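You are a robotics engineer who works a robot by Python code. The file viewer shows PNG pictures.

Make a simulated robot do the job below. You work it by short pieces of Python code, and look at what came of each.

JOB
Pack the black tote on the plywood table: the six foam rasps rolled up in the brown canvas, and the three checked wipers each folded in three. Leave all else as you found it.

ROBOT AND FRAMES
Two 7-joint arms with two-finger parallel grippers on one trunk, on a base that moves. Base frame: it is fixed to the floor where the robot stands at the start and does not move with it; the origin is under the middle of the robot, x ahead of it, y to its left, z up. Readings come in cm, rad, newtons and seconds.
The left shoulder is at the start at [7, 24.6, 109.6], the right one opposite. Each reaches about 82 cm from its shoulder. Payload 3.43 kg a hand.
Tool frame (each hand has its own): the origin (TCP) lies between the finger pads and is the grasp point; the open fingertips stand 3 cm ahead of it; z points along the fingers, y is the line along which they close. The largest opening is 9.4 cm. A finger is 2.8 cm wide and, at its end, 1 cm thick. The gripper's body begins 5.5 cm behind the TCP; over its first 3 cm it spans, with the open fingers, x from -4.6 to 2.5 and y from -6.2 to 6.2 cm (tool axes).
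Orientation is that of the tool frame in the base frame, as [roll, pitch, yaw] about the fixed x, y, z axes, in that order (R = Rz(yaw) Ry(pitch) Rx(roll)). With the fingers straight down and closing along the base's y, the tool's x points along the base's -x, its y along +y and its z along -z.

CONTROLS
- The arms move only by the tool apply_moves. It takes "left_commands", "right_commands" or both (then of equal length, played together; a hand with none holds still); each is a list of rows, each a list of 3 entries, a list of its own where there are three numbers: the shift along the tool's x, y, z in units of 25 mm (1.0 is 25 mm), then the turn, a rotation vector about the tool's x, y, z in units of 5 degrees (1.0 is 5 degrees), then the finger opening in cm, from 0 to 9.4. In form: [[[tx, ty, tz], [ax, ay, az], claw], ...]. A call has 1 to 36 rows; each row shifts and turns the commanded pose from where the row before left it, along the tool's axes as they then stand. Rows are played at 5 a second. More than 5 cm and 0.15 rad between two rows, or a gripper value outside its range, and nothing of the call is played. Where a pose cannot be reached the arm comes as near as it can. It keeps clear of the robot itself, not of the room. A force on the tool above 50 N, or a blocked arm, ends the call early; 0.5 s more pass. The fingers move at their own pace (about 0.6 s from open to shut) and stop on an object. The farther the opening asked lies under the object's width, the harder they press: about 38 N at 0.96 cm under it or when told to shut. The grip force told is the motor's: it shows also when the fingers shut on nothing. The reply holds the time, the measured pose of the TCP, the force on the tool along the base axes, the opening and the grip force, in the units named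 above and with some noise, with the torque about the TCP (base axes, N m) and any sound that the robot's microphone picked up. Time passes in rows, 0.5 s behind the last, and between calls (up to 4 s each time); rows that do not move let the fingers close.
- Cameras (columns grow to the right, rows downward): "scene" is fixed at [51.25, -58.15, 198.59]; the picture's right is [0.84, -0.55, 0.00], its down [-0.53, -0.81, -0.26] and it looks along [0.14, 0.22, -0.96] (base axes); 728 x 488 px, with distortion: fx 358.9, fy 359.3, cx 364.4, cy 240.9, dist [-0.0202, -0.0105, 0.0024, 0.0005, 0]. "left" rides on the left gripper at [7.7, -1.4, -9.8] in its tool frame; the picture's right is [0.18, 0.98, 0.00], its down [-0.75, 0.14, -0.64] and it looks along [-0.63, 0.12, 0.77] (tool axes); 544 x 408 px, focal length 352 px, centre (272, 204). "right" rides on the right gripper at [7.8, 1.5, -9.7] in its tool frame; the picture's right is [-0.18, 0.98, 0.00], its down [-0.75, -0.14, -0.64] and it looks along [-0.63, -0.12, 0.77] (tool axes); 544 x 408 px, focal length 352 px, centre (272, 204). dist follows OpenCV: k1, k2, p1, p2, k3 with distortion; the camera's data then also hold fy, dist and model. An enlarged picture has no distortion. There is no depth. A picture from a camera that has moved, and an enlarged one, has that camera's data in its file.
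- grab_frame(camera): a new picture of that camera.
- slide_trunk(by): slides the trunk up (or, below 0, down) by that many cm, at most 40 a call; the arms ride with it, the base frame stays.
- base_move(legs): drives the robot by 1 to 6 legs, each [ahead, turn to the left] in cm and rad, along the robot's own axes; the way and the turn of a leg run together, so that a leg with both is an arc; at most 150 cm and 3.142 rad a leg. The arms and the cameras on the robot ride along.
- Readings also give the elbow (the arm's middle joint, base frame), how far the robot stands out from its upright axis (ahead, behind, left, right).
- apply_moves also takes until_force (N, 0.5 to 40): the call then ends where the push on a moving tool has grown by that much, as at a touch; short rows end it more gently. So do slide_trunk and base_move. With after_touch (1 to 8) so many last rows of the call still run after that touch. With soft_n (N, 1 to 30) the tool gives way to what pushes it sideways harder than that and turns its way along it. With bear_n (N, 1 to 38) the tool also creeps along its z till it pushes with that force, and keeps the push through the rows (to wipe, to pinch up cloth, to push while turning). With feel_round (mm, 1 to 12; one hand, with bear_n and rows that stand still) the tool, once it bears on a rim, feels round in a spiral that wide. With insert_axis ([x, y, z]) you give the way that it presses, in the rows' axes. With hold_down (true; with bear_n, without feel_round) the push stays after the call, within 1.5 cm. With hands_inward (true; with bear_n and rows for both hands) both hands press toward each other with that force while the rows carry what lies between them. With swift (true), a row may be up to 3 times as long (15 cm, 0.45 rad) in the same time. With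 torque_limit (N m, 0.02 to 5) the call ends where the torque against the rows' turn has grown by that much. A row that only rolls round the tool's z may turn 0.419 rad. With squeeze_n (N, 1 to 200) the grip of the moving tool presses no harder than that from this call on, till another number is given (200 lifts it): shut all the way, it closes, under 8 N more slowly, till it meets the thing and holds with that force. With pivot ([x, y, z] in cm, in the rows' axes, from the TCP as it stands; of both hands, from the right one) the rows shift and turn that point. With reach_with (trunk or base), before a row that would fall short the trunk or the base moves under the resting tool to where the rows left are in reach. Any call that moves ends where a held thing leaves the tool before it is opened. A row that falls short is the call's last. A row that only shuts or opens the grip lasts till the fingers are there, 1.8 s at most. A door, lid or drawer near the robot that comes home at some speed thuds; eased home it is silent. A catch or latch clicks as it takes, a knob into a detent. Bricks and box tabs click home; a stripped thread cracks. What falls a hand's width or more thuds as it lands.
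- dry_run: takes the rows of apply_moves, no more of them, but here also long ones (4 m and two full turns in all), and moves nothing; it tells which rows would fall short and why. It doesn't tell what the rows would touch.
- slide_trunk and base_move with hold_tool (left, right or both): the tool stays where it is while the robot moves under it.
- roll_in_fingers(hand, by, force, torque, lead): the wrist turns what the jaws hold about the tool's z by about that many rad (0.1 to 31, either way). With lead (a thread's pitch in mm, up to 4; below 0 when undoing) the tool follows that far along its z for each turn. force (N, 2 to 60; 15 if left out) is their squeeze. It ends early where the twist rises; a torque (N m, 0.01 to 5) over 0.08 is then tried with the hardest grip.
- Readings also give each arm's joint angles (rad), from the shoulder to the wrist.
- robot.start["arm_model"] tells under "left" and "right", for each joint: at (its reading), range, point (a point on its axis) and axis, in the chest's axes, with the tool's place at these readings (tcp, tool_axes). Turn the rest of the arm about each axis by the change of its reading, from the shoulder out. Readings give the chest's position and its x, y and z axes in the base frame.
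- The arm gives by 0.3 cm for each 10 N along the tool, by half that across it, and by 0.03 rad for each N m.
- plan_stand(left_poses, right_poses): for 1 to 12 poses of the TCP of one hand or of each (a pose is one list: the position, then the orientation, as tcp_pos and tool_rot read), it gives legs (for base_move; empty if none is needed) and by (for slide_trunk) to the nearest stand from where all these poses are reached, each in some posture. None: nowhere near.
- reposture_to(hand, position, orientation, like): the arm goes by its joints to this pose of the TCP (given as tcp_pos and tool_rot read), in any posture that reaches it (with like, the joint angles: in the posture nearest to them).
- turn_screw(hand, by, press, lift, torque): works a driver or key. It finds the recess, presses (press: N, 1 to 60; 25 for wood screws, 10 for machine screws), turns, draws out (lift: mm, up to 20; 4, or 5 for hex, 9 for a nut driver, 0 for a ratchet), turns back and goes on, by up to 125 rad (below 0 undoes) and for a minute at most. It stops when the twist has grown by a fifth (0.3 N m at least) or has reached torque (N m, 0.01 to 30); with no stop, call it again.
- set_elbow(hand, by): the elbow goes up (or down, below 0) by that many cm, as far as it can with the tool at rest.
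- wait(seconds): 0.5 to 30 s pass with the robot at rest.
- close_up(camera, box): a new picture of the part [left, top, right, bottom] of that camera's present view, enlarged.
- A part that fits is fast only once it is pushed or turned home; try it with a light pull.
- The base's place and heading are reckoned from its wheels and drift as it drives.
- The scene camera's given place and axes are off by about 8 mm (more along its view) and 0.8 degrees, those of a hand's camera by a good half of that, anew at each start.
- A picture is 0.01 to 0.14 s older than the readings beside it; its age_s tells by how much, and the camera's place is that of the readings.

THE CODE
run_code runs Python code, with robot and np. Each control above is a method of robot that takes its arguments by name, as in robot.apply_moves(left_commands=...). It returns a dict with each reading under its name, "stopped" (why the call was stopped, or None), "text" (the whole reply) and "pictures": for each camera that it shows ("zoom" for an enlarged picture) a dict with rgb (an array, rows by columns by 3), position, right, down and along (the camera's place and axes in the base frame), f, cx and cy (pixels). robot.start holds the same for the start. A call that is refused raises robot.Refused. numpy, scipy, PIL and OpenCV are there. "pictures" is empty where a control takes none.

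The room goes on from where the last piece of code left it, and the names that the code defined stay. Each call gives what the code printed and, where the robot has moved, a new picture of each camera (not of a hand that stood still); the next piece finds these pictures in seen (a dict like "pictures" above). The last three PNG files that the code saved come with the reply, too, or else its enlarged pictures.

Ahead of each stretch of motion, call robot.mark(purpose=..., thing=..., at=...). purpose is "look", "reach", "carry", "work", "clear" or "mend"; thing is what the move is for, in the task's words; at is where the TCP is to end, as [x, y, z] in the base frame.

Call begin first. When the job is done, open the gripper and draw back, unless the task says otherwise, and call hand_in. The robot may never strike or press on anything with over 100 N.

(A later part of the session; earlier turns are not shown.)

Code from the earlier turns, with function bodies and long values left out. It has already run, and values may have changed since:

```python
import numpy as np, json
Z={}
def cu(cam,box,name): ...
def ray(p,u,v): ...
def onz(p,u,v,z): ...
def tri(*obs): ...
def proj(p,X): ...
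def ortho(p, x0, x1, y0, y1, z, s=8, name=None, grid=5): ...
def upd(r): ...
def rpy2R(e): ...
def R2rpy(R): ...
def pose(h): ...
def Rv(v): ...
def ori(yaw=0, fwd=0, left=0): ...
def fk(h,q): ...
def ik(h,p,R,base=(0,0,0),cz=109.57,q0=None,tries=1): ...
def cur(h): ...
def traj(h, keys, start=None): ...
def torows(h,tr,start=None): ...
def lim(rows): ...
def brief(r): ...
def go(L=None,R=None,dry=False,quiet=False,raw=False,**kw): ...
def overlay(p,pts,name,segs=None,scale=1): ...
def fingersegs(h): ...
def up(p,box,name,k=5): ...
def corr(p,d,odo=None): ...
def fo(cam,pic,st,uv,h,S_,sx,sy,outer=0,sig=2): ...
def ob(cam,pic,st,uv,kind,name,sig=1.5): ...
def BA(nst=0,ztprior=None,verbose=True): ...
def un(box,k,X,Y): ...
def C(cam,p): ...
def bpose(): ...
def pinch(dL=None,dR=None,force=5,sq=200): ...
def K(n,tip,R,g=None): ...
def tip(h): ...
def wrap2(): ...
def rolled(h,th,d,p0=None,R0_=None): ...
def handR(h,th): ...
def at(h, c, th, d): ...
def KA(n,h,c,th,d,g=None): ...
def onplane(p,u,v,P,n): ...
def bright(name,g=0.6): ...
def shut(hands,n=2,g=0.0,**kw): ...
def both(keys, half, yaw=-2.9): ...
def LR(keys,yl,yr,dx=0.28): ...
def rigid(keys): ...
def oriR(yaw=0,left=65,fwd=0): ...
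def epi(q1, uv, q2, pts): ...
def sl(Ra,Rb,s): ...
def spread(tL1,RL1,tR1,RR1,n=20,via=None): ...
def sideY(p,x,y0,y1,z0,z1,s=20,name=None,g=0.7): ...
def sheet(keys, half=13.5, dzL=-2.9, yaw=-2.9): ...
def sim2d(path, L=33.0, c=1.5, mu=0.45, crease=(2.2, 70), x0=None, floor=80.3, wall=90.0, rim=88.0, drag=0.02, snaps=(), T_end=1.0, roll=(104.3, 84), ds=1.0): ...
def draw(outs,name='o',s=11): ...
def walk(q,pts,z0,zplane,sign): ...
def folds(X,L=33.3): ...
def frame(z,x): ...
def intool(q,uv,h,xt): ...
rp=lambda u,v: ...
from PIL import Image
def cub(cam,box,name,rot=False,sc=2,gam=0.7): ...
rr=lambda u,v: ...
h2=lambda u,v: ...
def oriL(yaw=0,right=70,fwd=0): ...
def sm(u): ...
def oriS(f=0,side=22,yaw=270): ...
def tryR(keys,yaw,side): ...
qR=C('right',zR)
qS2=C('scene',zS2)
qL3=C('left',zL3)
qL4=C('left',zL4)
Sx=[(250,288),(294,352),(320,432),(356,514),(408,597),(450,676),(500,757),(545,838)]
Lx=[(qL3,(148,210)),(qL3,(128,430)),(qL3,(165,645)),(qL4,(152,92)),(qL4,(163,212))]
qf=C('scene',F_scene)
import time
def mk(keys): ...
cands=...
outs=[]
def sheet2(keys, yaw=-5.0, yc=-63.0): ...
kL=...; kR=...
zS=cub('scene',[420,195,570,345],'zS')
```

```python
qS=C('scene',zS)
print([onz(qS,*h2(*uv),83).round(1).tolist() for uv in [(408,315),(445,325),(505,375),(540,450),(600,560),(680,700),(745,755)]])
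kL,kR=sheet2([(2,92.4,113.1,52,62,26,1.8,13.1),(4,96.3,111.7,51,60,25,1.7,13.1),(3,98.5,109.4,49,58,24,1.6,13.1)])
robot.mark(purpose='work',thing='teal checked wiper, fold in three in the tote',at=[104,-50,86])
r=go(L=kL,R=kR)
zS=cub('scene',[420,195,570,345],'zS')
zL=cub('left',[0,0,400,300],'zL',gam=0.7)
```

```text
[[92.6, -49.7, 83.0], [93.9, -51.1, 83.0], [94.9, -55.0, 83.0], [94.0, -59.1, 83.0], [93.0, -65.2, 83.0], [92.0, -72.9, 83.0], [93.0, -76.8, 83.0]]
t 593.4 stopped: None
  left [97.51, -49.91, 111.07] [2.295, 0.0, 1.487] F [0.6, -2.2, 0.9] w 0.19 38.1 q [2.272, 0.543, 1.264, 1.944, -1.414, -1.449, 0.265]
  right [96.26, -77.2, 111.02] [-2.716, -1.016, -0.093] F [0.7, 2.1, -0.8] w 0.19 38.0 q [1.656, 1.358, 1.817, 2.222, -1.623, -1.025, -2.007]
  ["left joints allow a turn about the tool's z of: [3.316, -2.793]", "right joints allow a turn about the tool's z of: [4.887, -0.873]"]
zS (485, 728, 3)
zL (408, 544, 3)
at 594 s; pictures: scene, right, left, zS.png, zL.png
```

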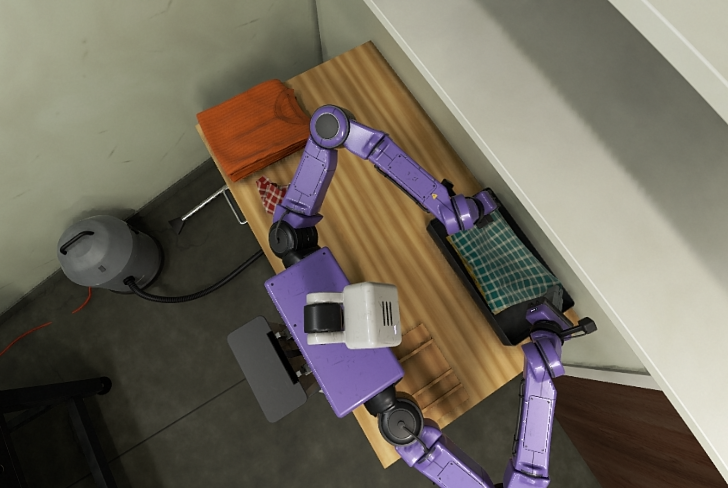

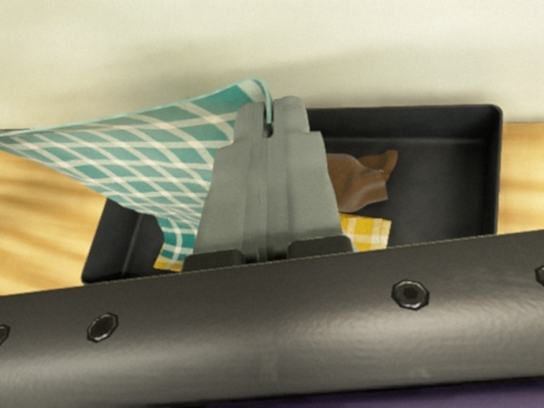

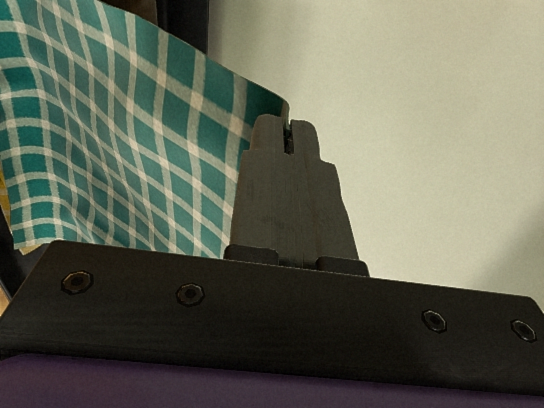

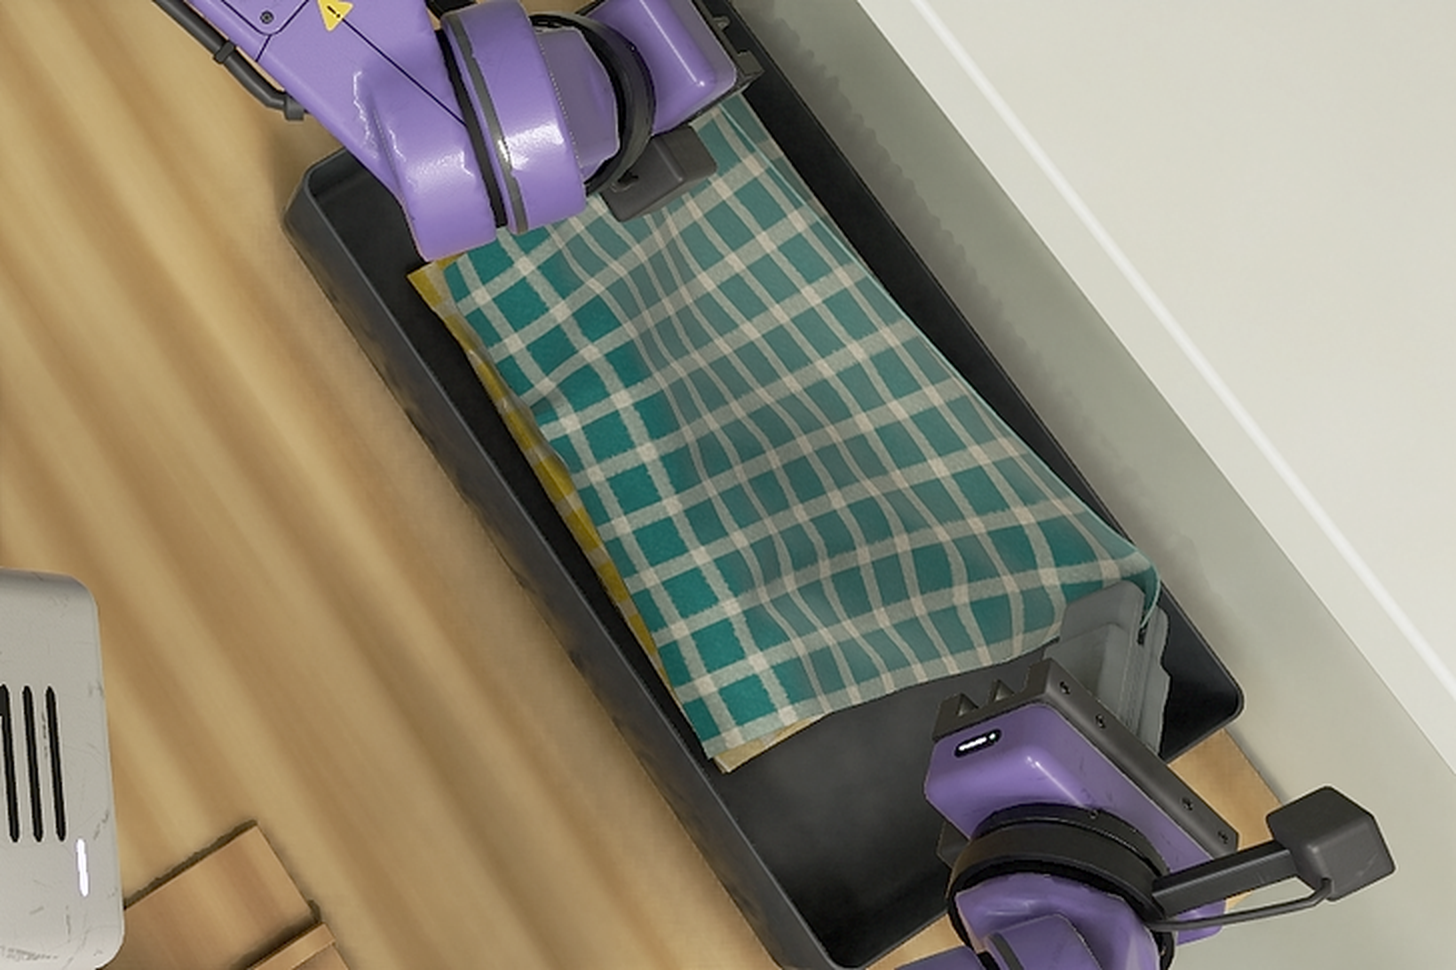

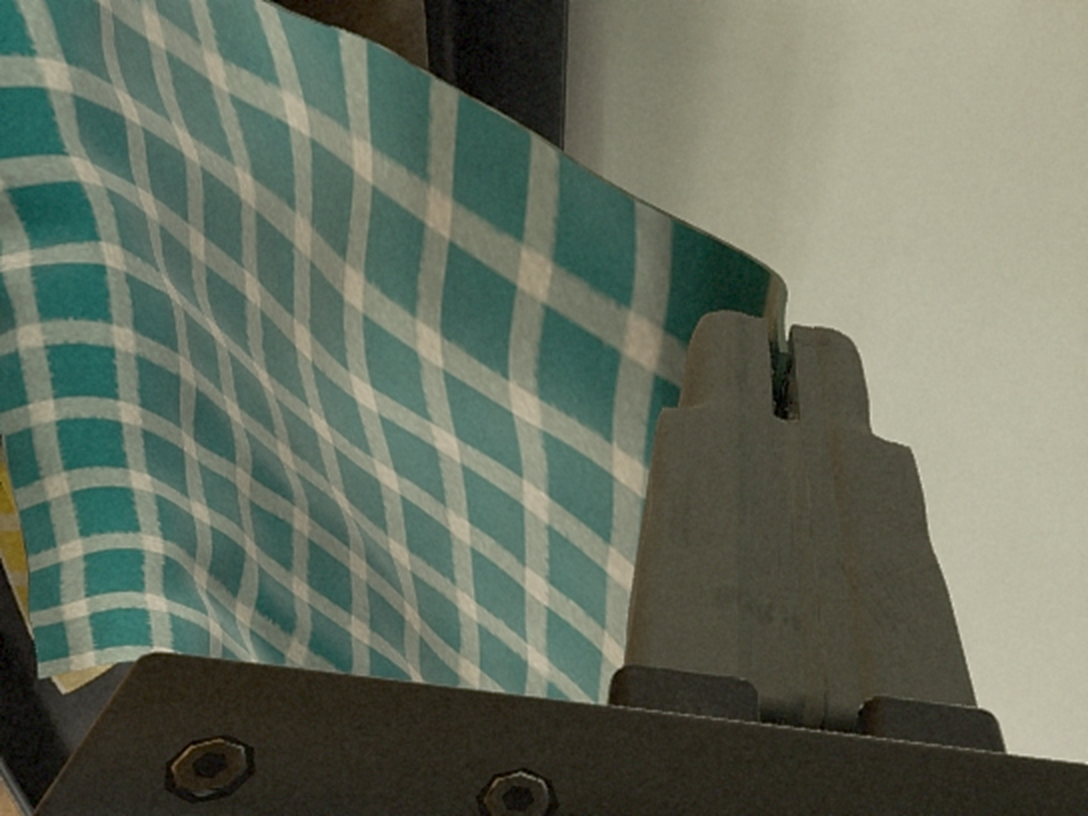

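```python
qS=C('scene',zS); qL=C('left',zL)
print('edge',[onz(qS,*h2(*uv),81.5).round(1).tolist() for uv in [(443,275),(480,350),(565,465),(610,560),(655,650),(708,757)]])
for a,b in [((735,742),(82,655)),((790,715),(165,650)),((715,690),(75,607)),((760,660),(152,603))]:
    print(tri((qS,*h2(*a)),(qL,*h2(*b))))
zS2=cub('scene',[445,225,505,275],'zS2')
```

```text
edge [[96.0, -48.8, 81.5], [95.2, -53.1, 81.5], [95.1, -60.4, 81.5], [94.0, -65.6, 81.5], [93.0, -70.4, 81.5], [91.9, -76.1, 81.5]]
(array([ 93.49, -76.25,  81.1 ]), [0.18, 0.18])
(array([ 96.07, -76.52,  82.69]), [0.16, 0.16])
(array([ 94.14, -73.63,  81.2 ]), [0.29, 0.29])
(array([ 96.36, -73.53,  82.92]), [0.25, 0.25])
zS2 (485, 728, 3)
at 594 s; pictures: zS2.png
```

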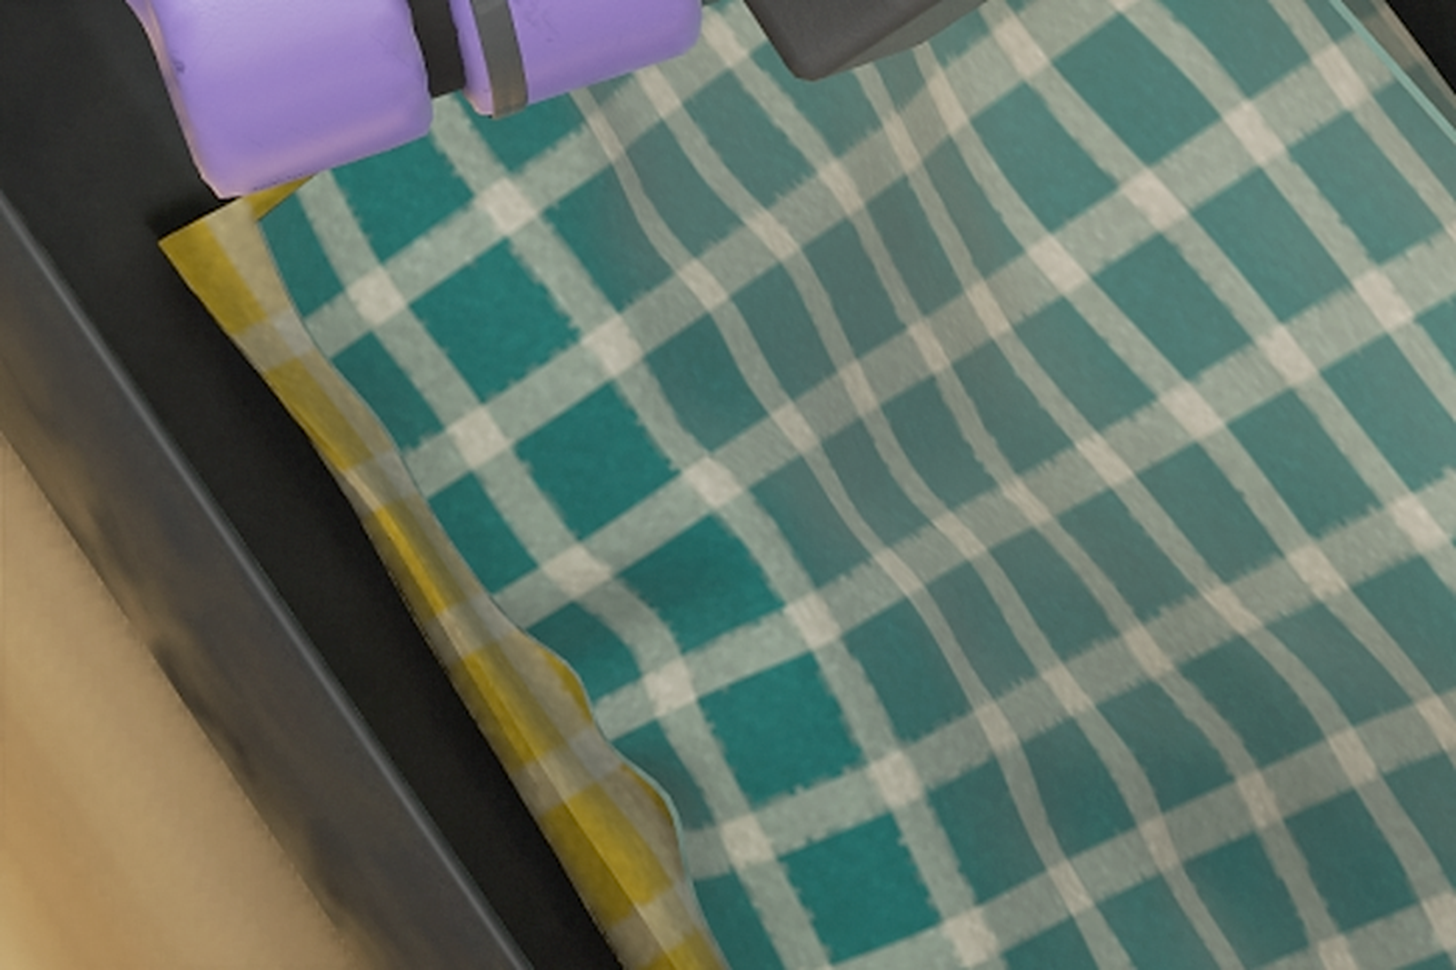

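```python
kL,kR=sheet2([(3,101.2,105.6,45,55,22,1.4,13.1),(2,102.4,103.3,42,54,21,1.3,13.1),(2,101.3,101.4,39,53,20,1.3,13.1),(6,93.8,94.8,27,47,17,1.3,13.1),(2,92.5,93.5,24,45,16,1.3,13.1)],yaw=-5.5)
go(L=kL,R=kR,dry=True)
r=go(L=kL,R=kR)
zS=cub('scene',[420,195,570,345],'zS')
zL=cub('left',[0,0,544,408],'zL',gam=0.7)
zR=cub('right',[0,0,544,408],'zR')
```

```text
{'left_commands': array([1.78, 0.04]), 'right_commands': array([1.84, 0.02])} 15 every row is in reach
t 597.7 stopped: None
  left [92.51, -49.94, 96.02] [2.73, 0.0, 1.475] F [0.5, -1.8, 1.0] w 0.19 38.1 q [2.063, 0.511, 1.185, 1.97, -1.234, -1.414, 0.223]
  right [90.17, -76.73, 95.67] [-2.857, -0.784, -0.098] F [0.6, 1.4, -0.5] w 0.19 38.1 q [1.461, 1.435, 1.637, 2.442, -1.918, -1.119, -1.672]
  ["left joints allow a turn about the tool's z of: [3.316, -3.84]", "right joints allow a turn about the tool's z of: [4.538, -1.222]"]
zS (485, 728, 3)
zL (408, 544, 3)
zR (408, 544, 3)
at 598 s; pictures: scene, right, left, zS.png, zL.png, zR.png
```

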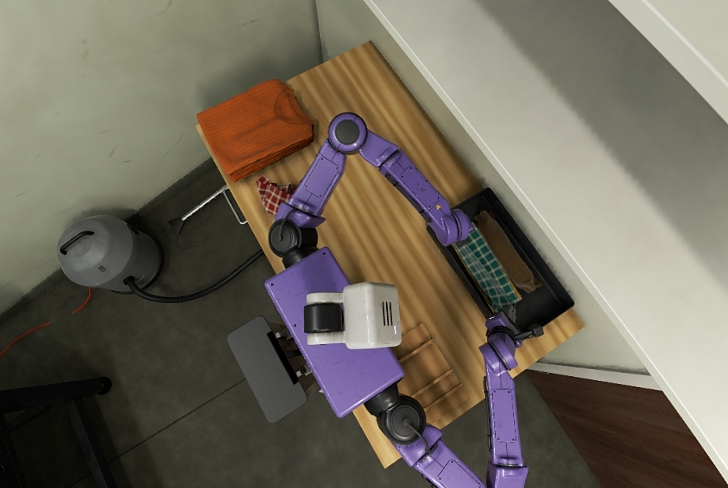

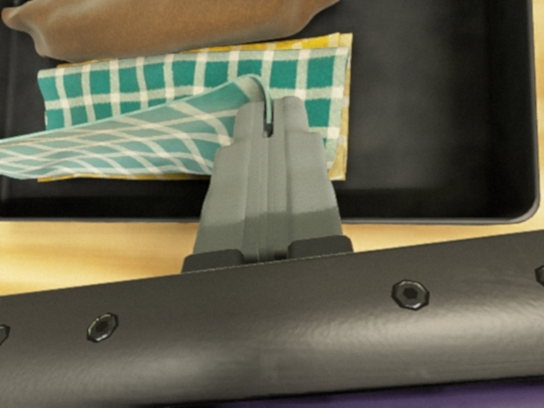

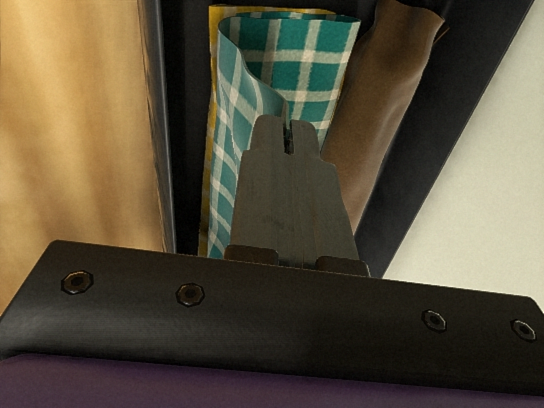

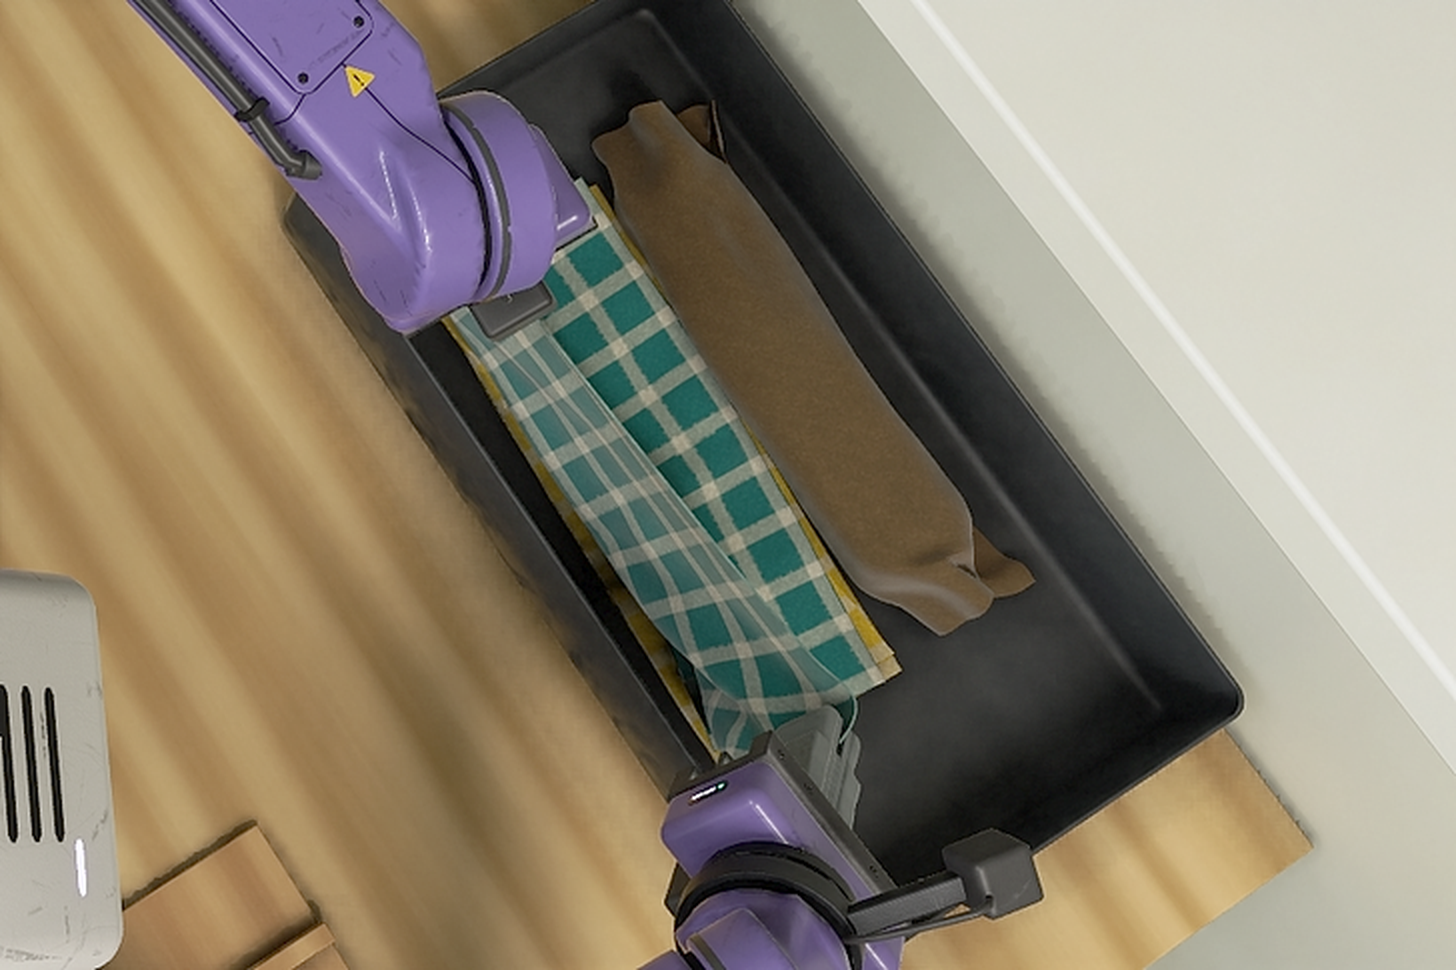

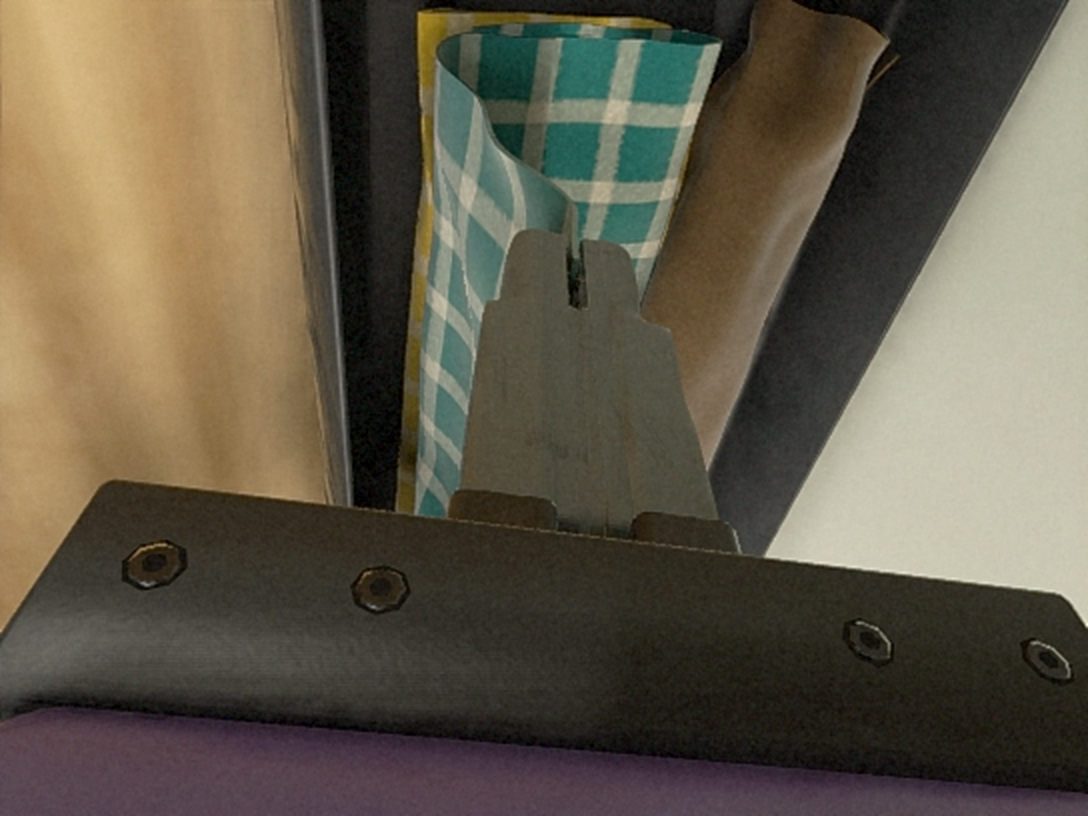

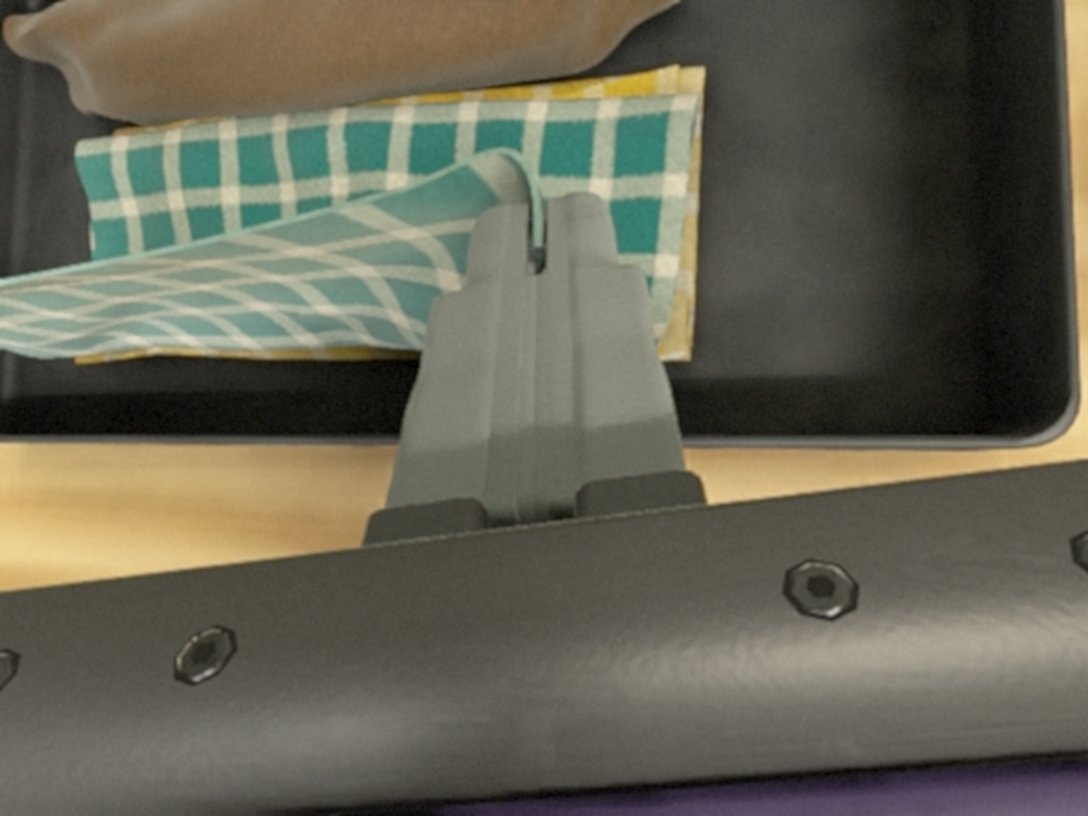

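```python
qS=C('scene',zS); qL=C('left',zL); qR=C('right',zR)
print('fold L',tri((qL,*h2(720,42)),(qR,*h2(76,143)),(qS,*h2(583,178))))
print('s5 L',tri((qL,*h2(630,40)),(qR,*h2(91,210))))
print('s5 x1',tri((qL,*h2(615,112)),(qR,*h2(130,205))))
print('fold R',tri((qR,*h2(698,95)),(qS,*h2(885,680))))
print('s5 R',tri((qR,*h2(675,183)),(qS,*h2(838,697))))
print('s5 R2',tri((qR,*h2(603,187)),(qS,*h2(815,640))))
for uv in [(548,38),(468,33),(437,50)]: print([onz(qL,*h2(*uv),z).round(1).tolist() for z in (82,83,84.5)])
for uv in [(700,97),(535,105),(340,115),(225,122),(76,143)]: print('fold',onz(qR,*h2(*uv),82).round(1))
for uv in [(590,70),(400,97),(200,120),(100,115)]: print('roll',onz(qR,*h2(*uv),82).round(1))
print(tip('left'),tip('right'))
```

```text
fold L (array([104.78, -48.47,  82.46]), [0.32, 0.16, 0.39])
s5 L (array([101.51, -48.41,  81.64]), [0.18, 0.18])
s5 x1 (array([101.43, -50.86,  81.57]), [0.17, 0.17])
fold R (array([101.28, -77.85,  82.49]), [0.12, 0.12])
s5 R (array([ 98.04, -77.03,  83.7 ]), [0.33, 0.33])
s5 R2 (array([ 98.98, -74.35,  82.75]), [0.61, 0.61])
[[98.1, -48.2, 82.0], [97.6, -47.9, 83.0], [96.9, -47.5, 84.5]]
[[95.4, -48.0, 82.0], [95.0, -47.8, 83.0], [94.5, -47.3, 84.5]]
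[[94.4, -48.5, 82.0], [94.1, -48.2, 83.0], [93.7, -47.8, 84.5]]
fold [101.3 -77.8  82. ]
fold [102.3 -71.7  82. ]
fold [103.6 -63.   82. ]
fold [104.4 -56.9  82. ]
fold [105.1 -47.6  82. ]
roll [103.2 -73.9  82. ]
roll [103.8 -65.9  82. ]
roll [104.8 -55.4  82. ]
roll [106.2 -49.2  82. ]
[ 93.7  -50.05  93.27] [ 92.28 -76.09  93.63]
at 598 s; pictures: none, as the robot has not moved
```

```python
kL,kR=sheet2([(2,92.9,92.0,19,40,16,1.2,13.1),(4,97.2,88.3,5,22,15,0.8,13.15),(4,101.6,84.7,-11,4,15,0.3,13.2)],yaw=-6.2)
go(L=kL,R=kR,dry=True)
r=go(L=kL,R=kR)
zS=cub('scene',[420,195,570,345],'zS')
zL=cub('left',[0,0,400,300],'zL',gam=0.7)
zR=cub('right',[0,0,400,300],'zR')
```

```text
{'left_commands': array([1.95, 0.07]), 'right_commands': array([1.79, 0.08])} 10 every row is in reach
t 600.5 stopped: None
  left [103.49, -50.03, 87.34] [-2.941, 0.0, 1.463] F [-0.6, -1.4, 0.8] w 0.19 38.0 q [1.642, 0.037, 1.222, 0.737, -0.541, -1.904, -0.391]
  right [99.84, -76.8, 87.81] [-2.876, -0.075, -0.11] F [0.0, 1.4, -0.2] w 0.19 38.1 q [1.478, 0.887, 1.592, 1.566, -1.037, -1.529, -1.963]
  ["left joints allow a turn about the tool's z of: [2.793, -3.665]", "right joints allow a turn about the tool's z of: [6.283, -1.047]"]
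zS (485, 728, 3)
zL (408, 544, 3)
zR (408, 544, 3)
at 601 s; pictures: scene, right, left, zS.png, zL.png, zR.png
```

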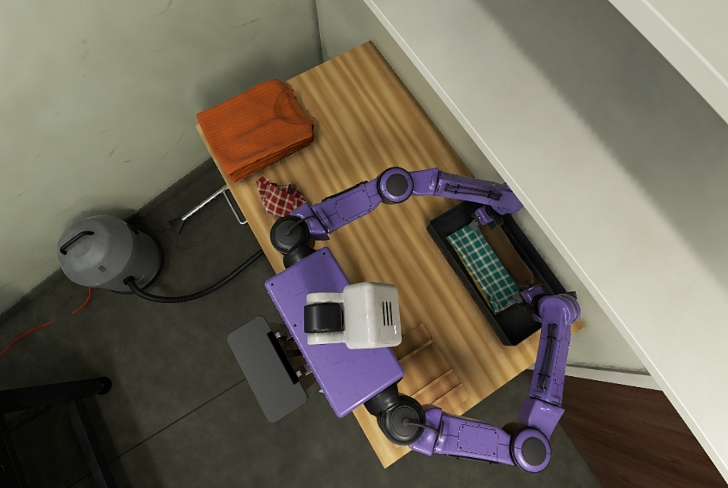

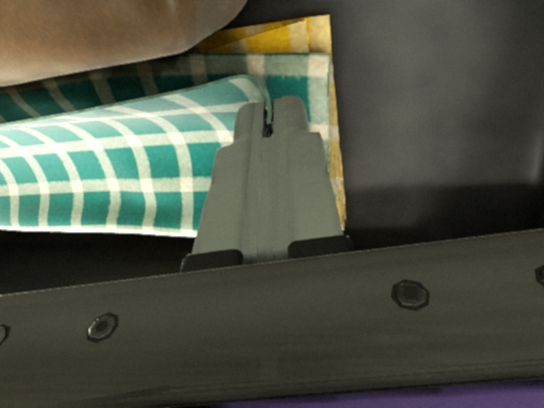

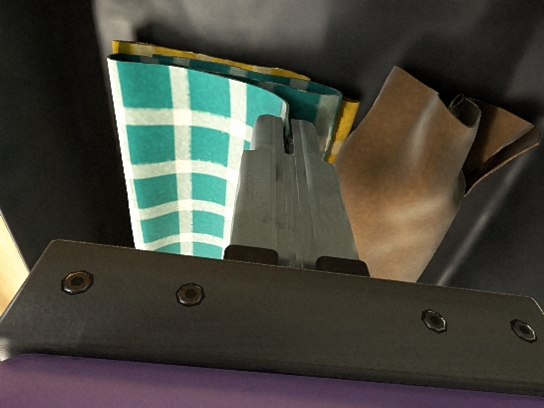

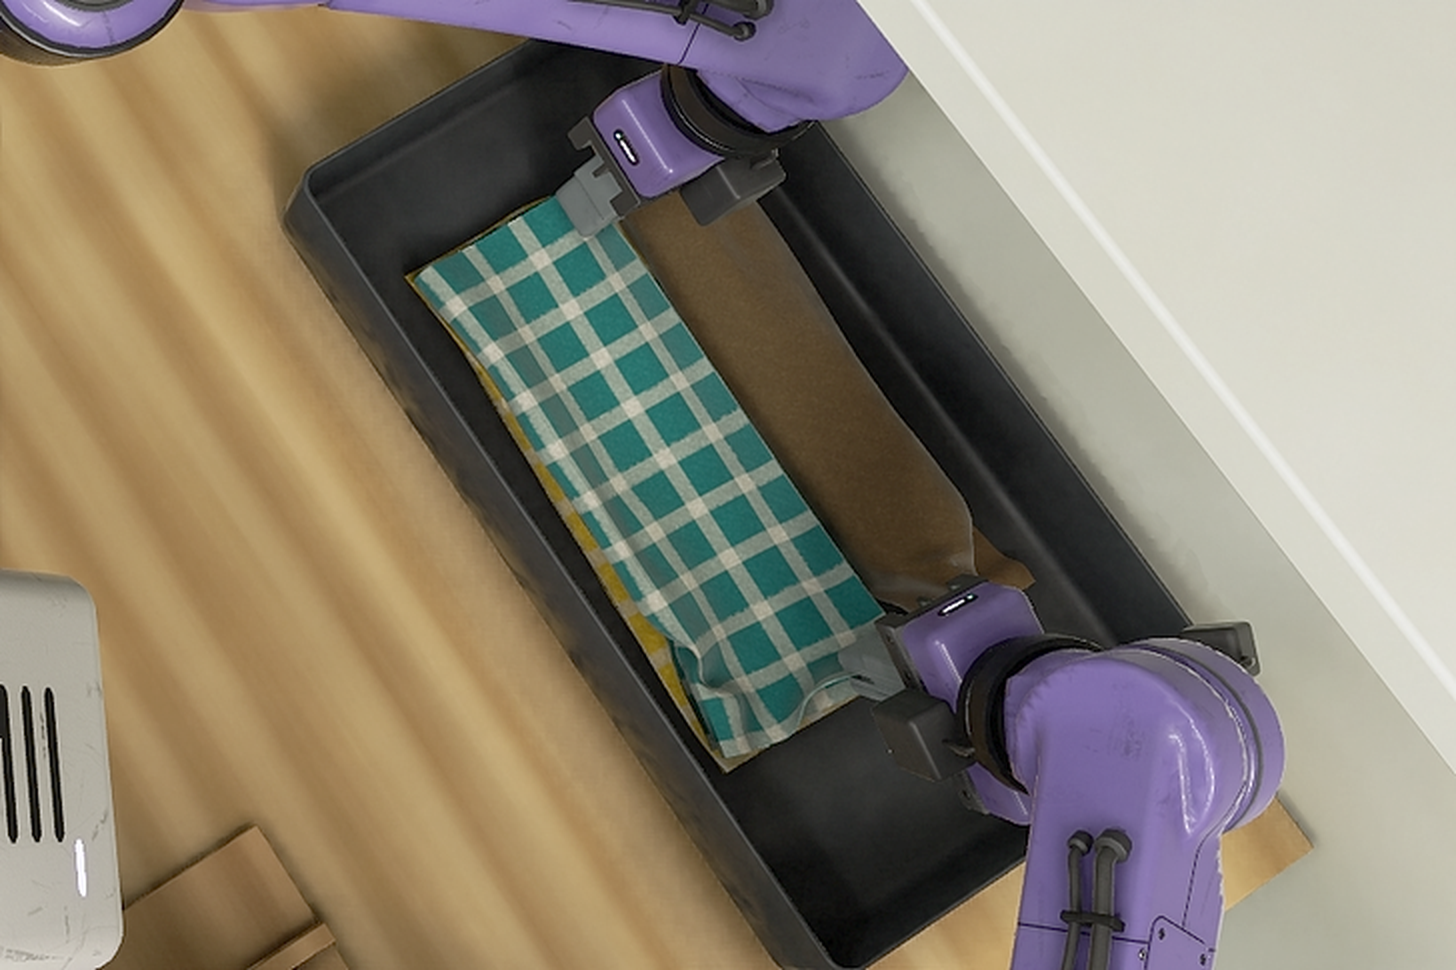

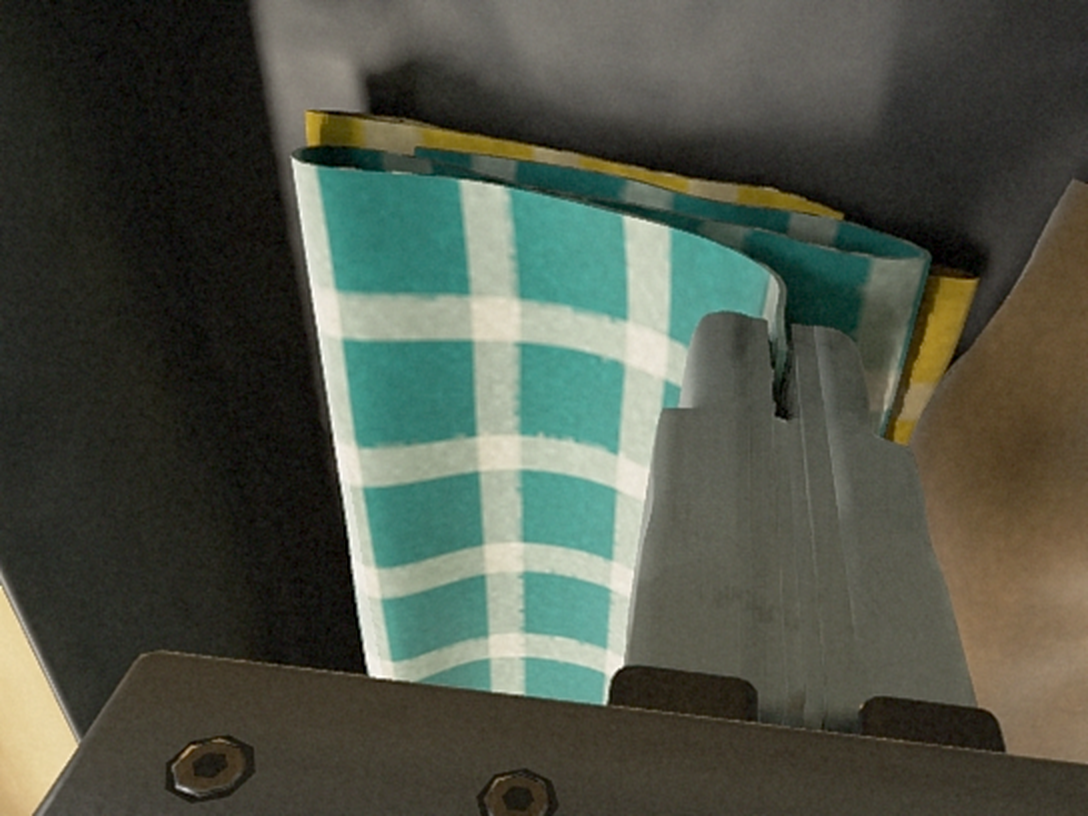

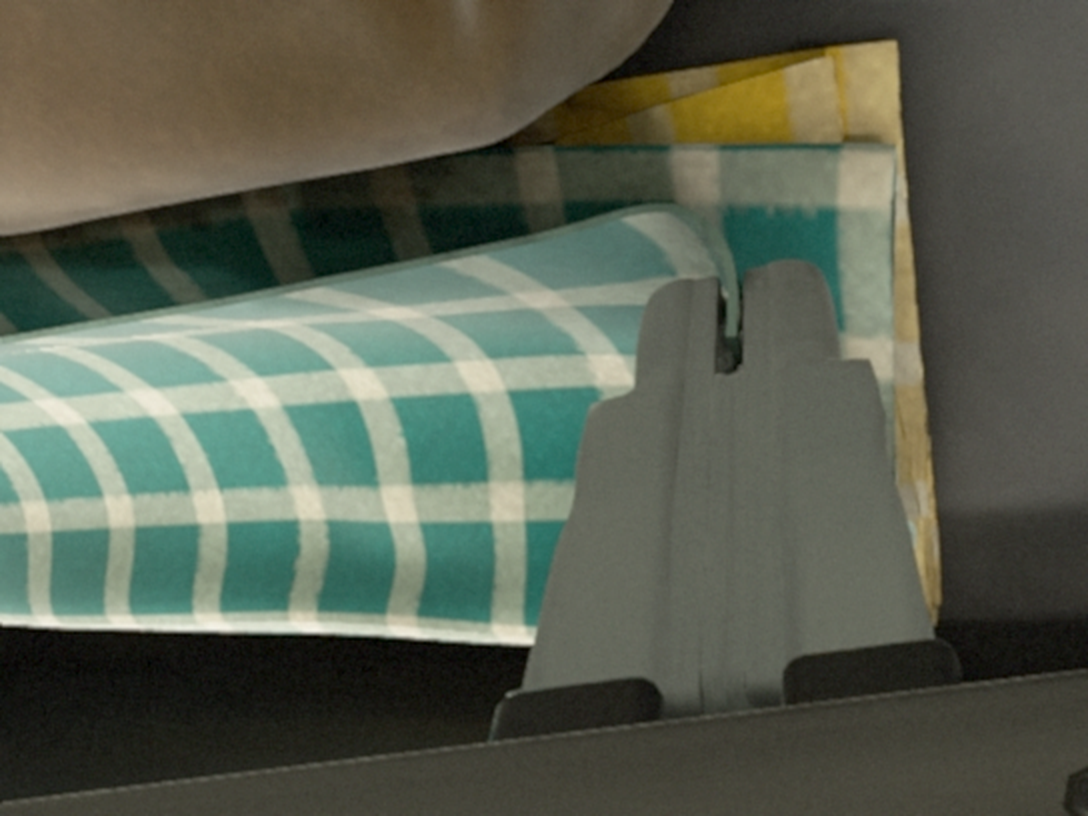

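```python
Qz=Rv([0,0,np.radians(-6.2)])
RLf=Qz@ori(-90,-17); RRf=Qz@oriS(0,15,180)
tl=np.array([103.6,-49.9,83.65]); tr_=np.array([100.9,-76.45,83.55])
kL=[K(2,tl,RLf,0),K(3,tl+[0.3,0,0.25],RLf,2.2),K(2,tl+[0.8,0,2.5],Qz@ori(-90,-12),2.6),K(4,tl+[-2,1,12],Qz@ori(-90,2),3)]
kR=[K(2,tr_,RRf,0),K(3,tr_+[0,-0.5,0.25],RRf,2.2),K(2,tr_+[0,-1.2,2.5],RRf,2.6),K(4,tr_+[-2,-2,12],Qz@oriS(8,15,175),3)]
go(L=kL,R=kR,dry=True)
robot.mark(purpose='clear',thing='teal checked wiper',at=[101.5,-49,98.6])
r=go(L=kL,R=kR)
zS=cub('scene',[420,195,570,345],'zS')
zL=cub('left',[0,0,400,300],'zL',gam=0.8)
zR=cub('right',[100,0,500,300],'zR',gam=0.8)
```

```text
{'left_commands': array([3.19, 0.06]), 'right_commands': array([3.05, 0.04])} 11 every row is in reach
t 603.4 stopped: None
  left [101.11, -48.98, 98.46] [3.091, 0.0, 1.464] F [-0.3, -0.1, 0.6] w 2.99 0.0 q [1.929, 0.314, 1.269, 1.286, -0.686, -1.759, -0.197]
  right [98.15, -79.11, 98.51] [-2.868, -0.115, -0.195] F [0.0, 1.2, -0.6] w 2.99 0.1 q [1.677, 1.002, 1.627, 1.679, -0.88, -1.714, -1.778]
  ["left joints allow a turn about the tool's z of: [3.316, -3.84]", "right joints allow a turn about the tool's z of: [6.109, -1.571]"]
zS (485, 728, 3)
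zL (408, 544, 3)
zR (408, 544, 3)
at 603 s; pictures: scene, right, left, zS.png, zL.png, zR.png
```

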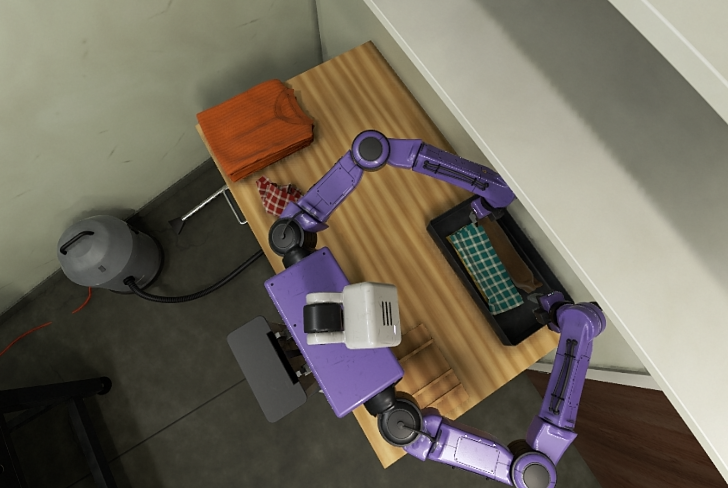

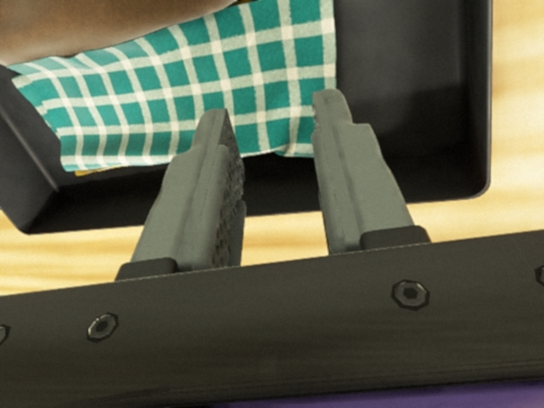

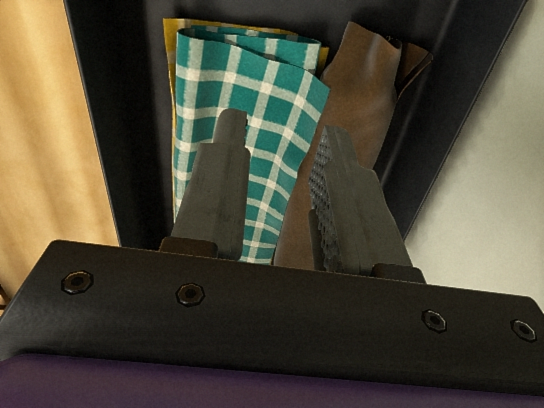

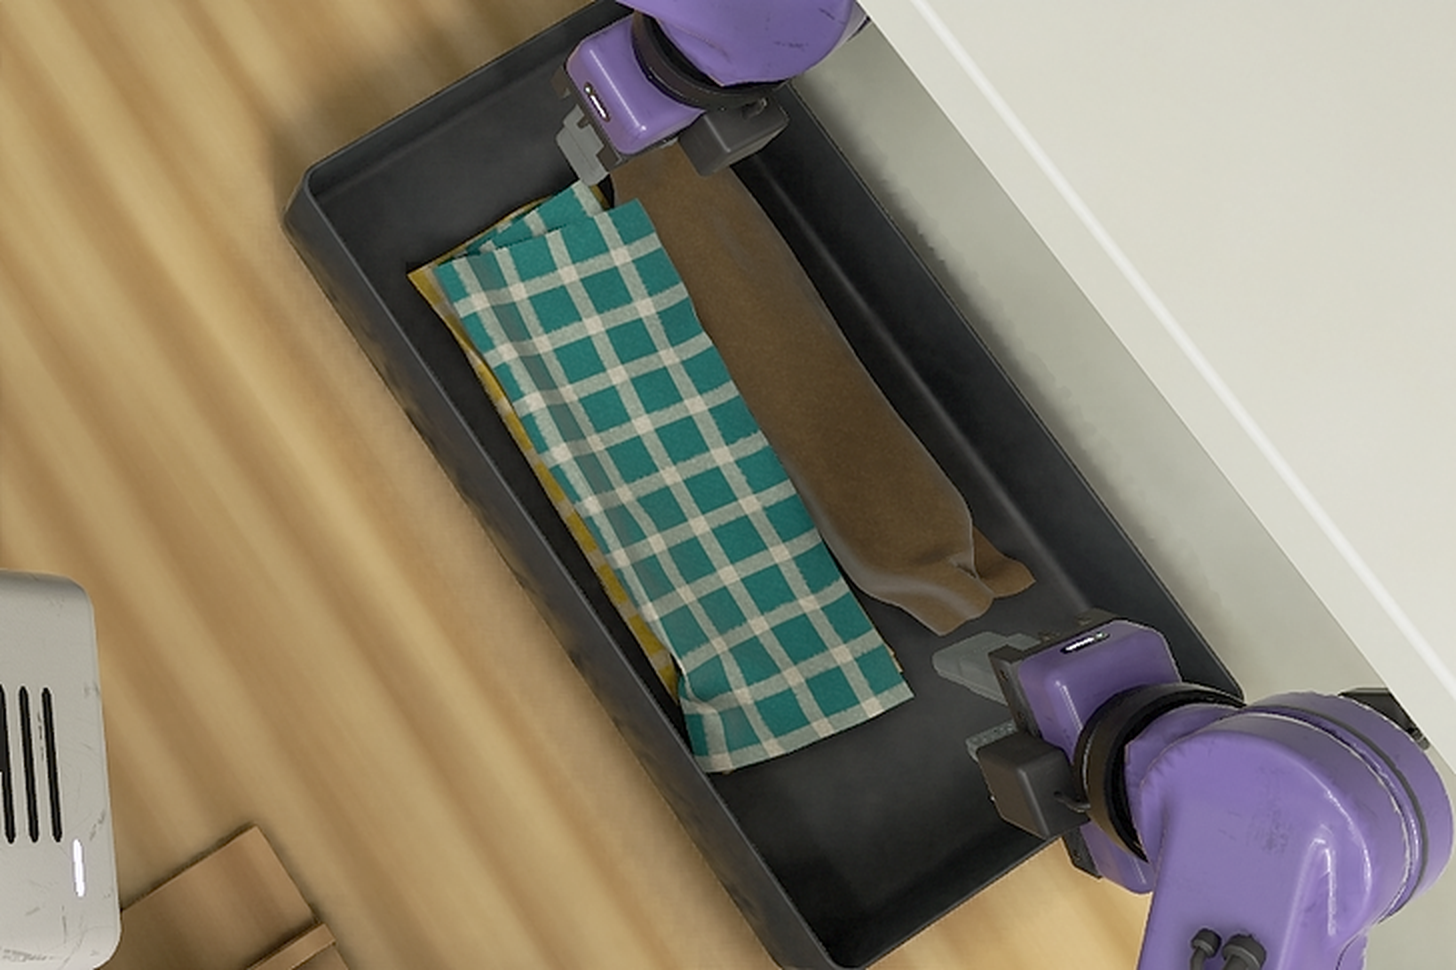

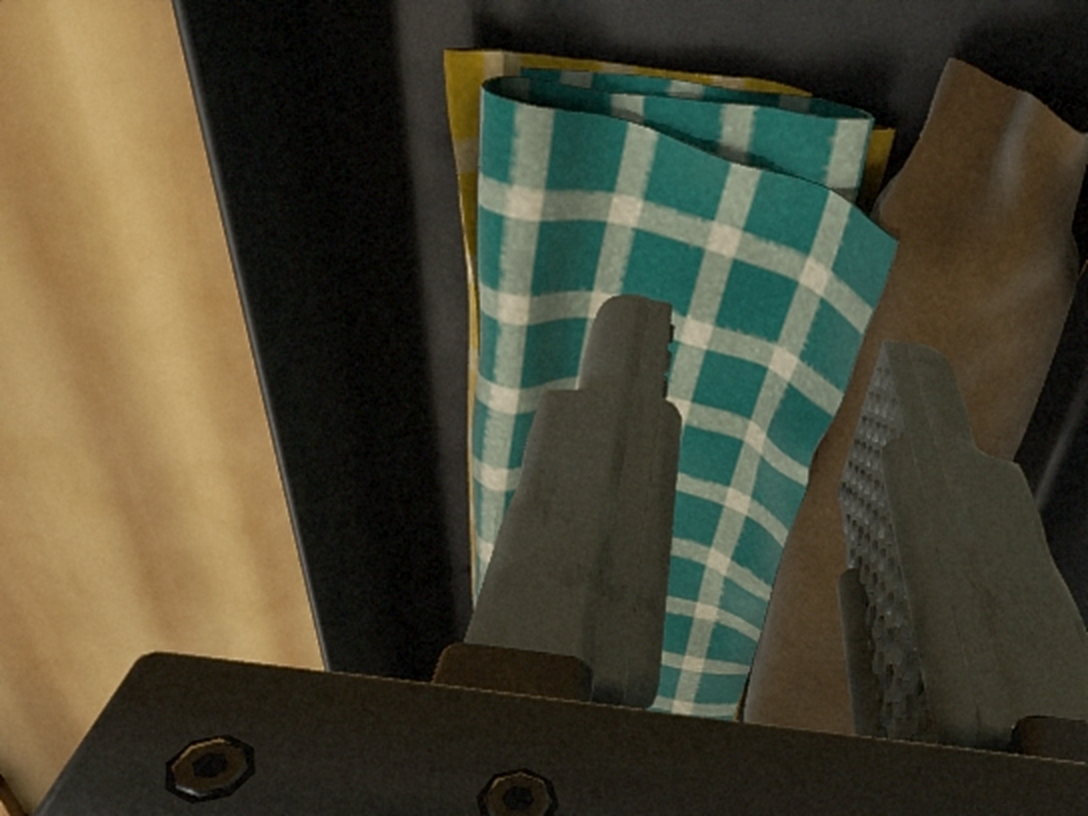

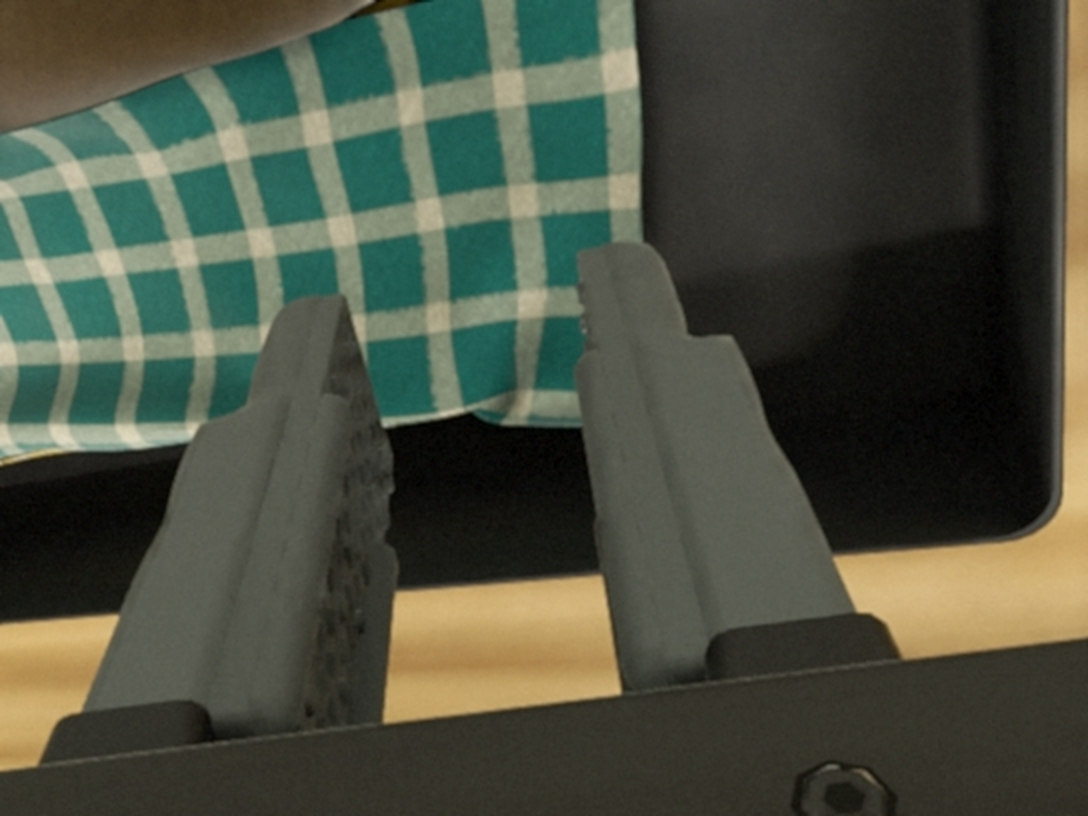

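```python
qS=C('scene',zS)
for uv,z in [((638,198),83.5),((913,695),81.5),((438,268),82.5),((697,765),82.5),((583,178),82.4)]: print(onz(qS,*h2(*uv),z).round(1))
zRd=cub('scene',[240,165,321,219],'zRd',gam=0.8)
im=Image.fromarray(F_left['rgb']).crop((0,50,170,160)).resize((1190,770),Image.LANCZOS); im.save('fl.png')
print(list(Z.keys()))
```

```text
[106.4 -51.3  83.5]
[102.5 -79.4  81.5]
[ 95.6 -48.5  82.5]
[ 90.9 -75.9  82.5]
[105.1 -48.7  82.4]
zRd (485, 728, 3)
['red', 'canvas', 'tote', 'yellow', 'teal', 'redL', 'rz', 'rk1', 'rk2', 'base', 'robot', 'under', 'thing', 'thing2', 'behind', 'cal_r', 'cal_l', 'rA', 'lA', 'rk3', 'z1', 'cv', 'b', 'c', 'a', 'tt', 'bars', 'y', 'r', 't', 'l', 'l2', 'zS', 'zL', 'zR', 'zS2', 'zL2', 'zL0', 'zS3', 'zL3', 'zL4', 'zRd']
at 603 s; pictures: zRd.png, fl.png
```

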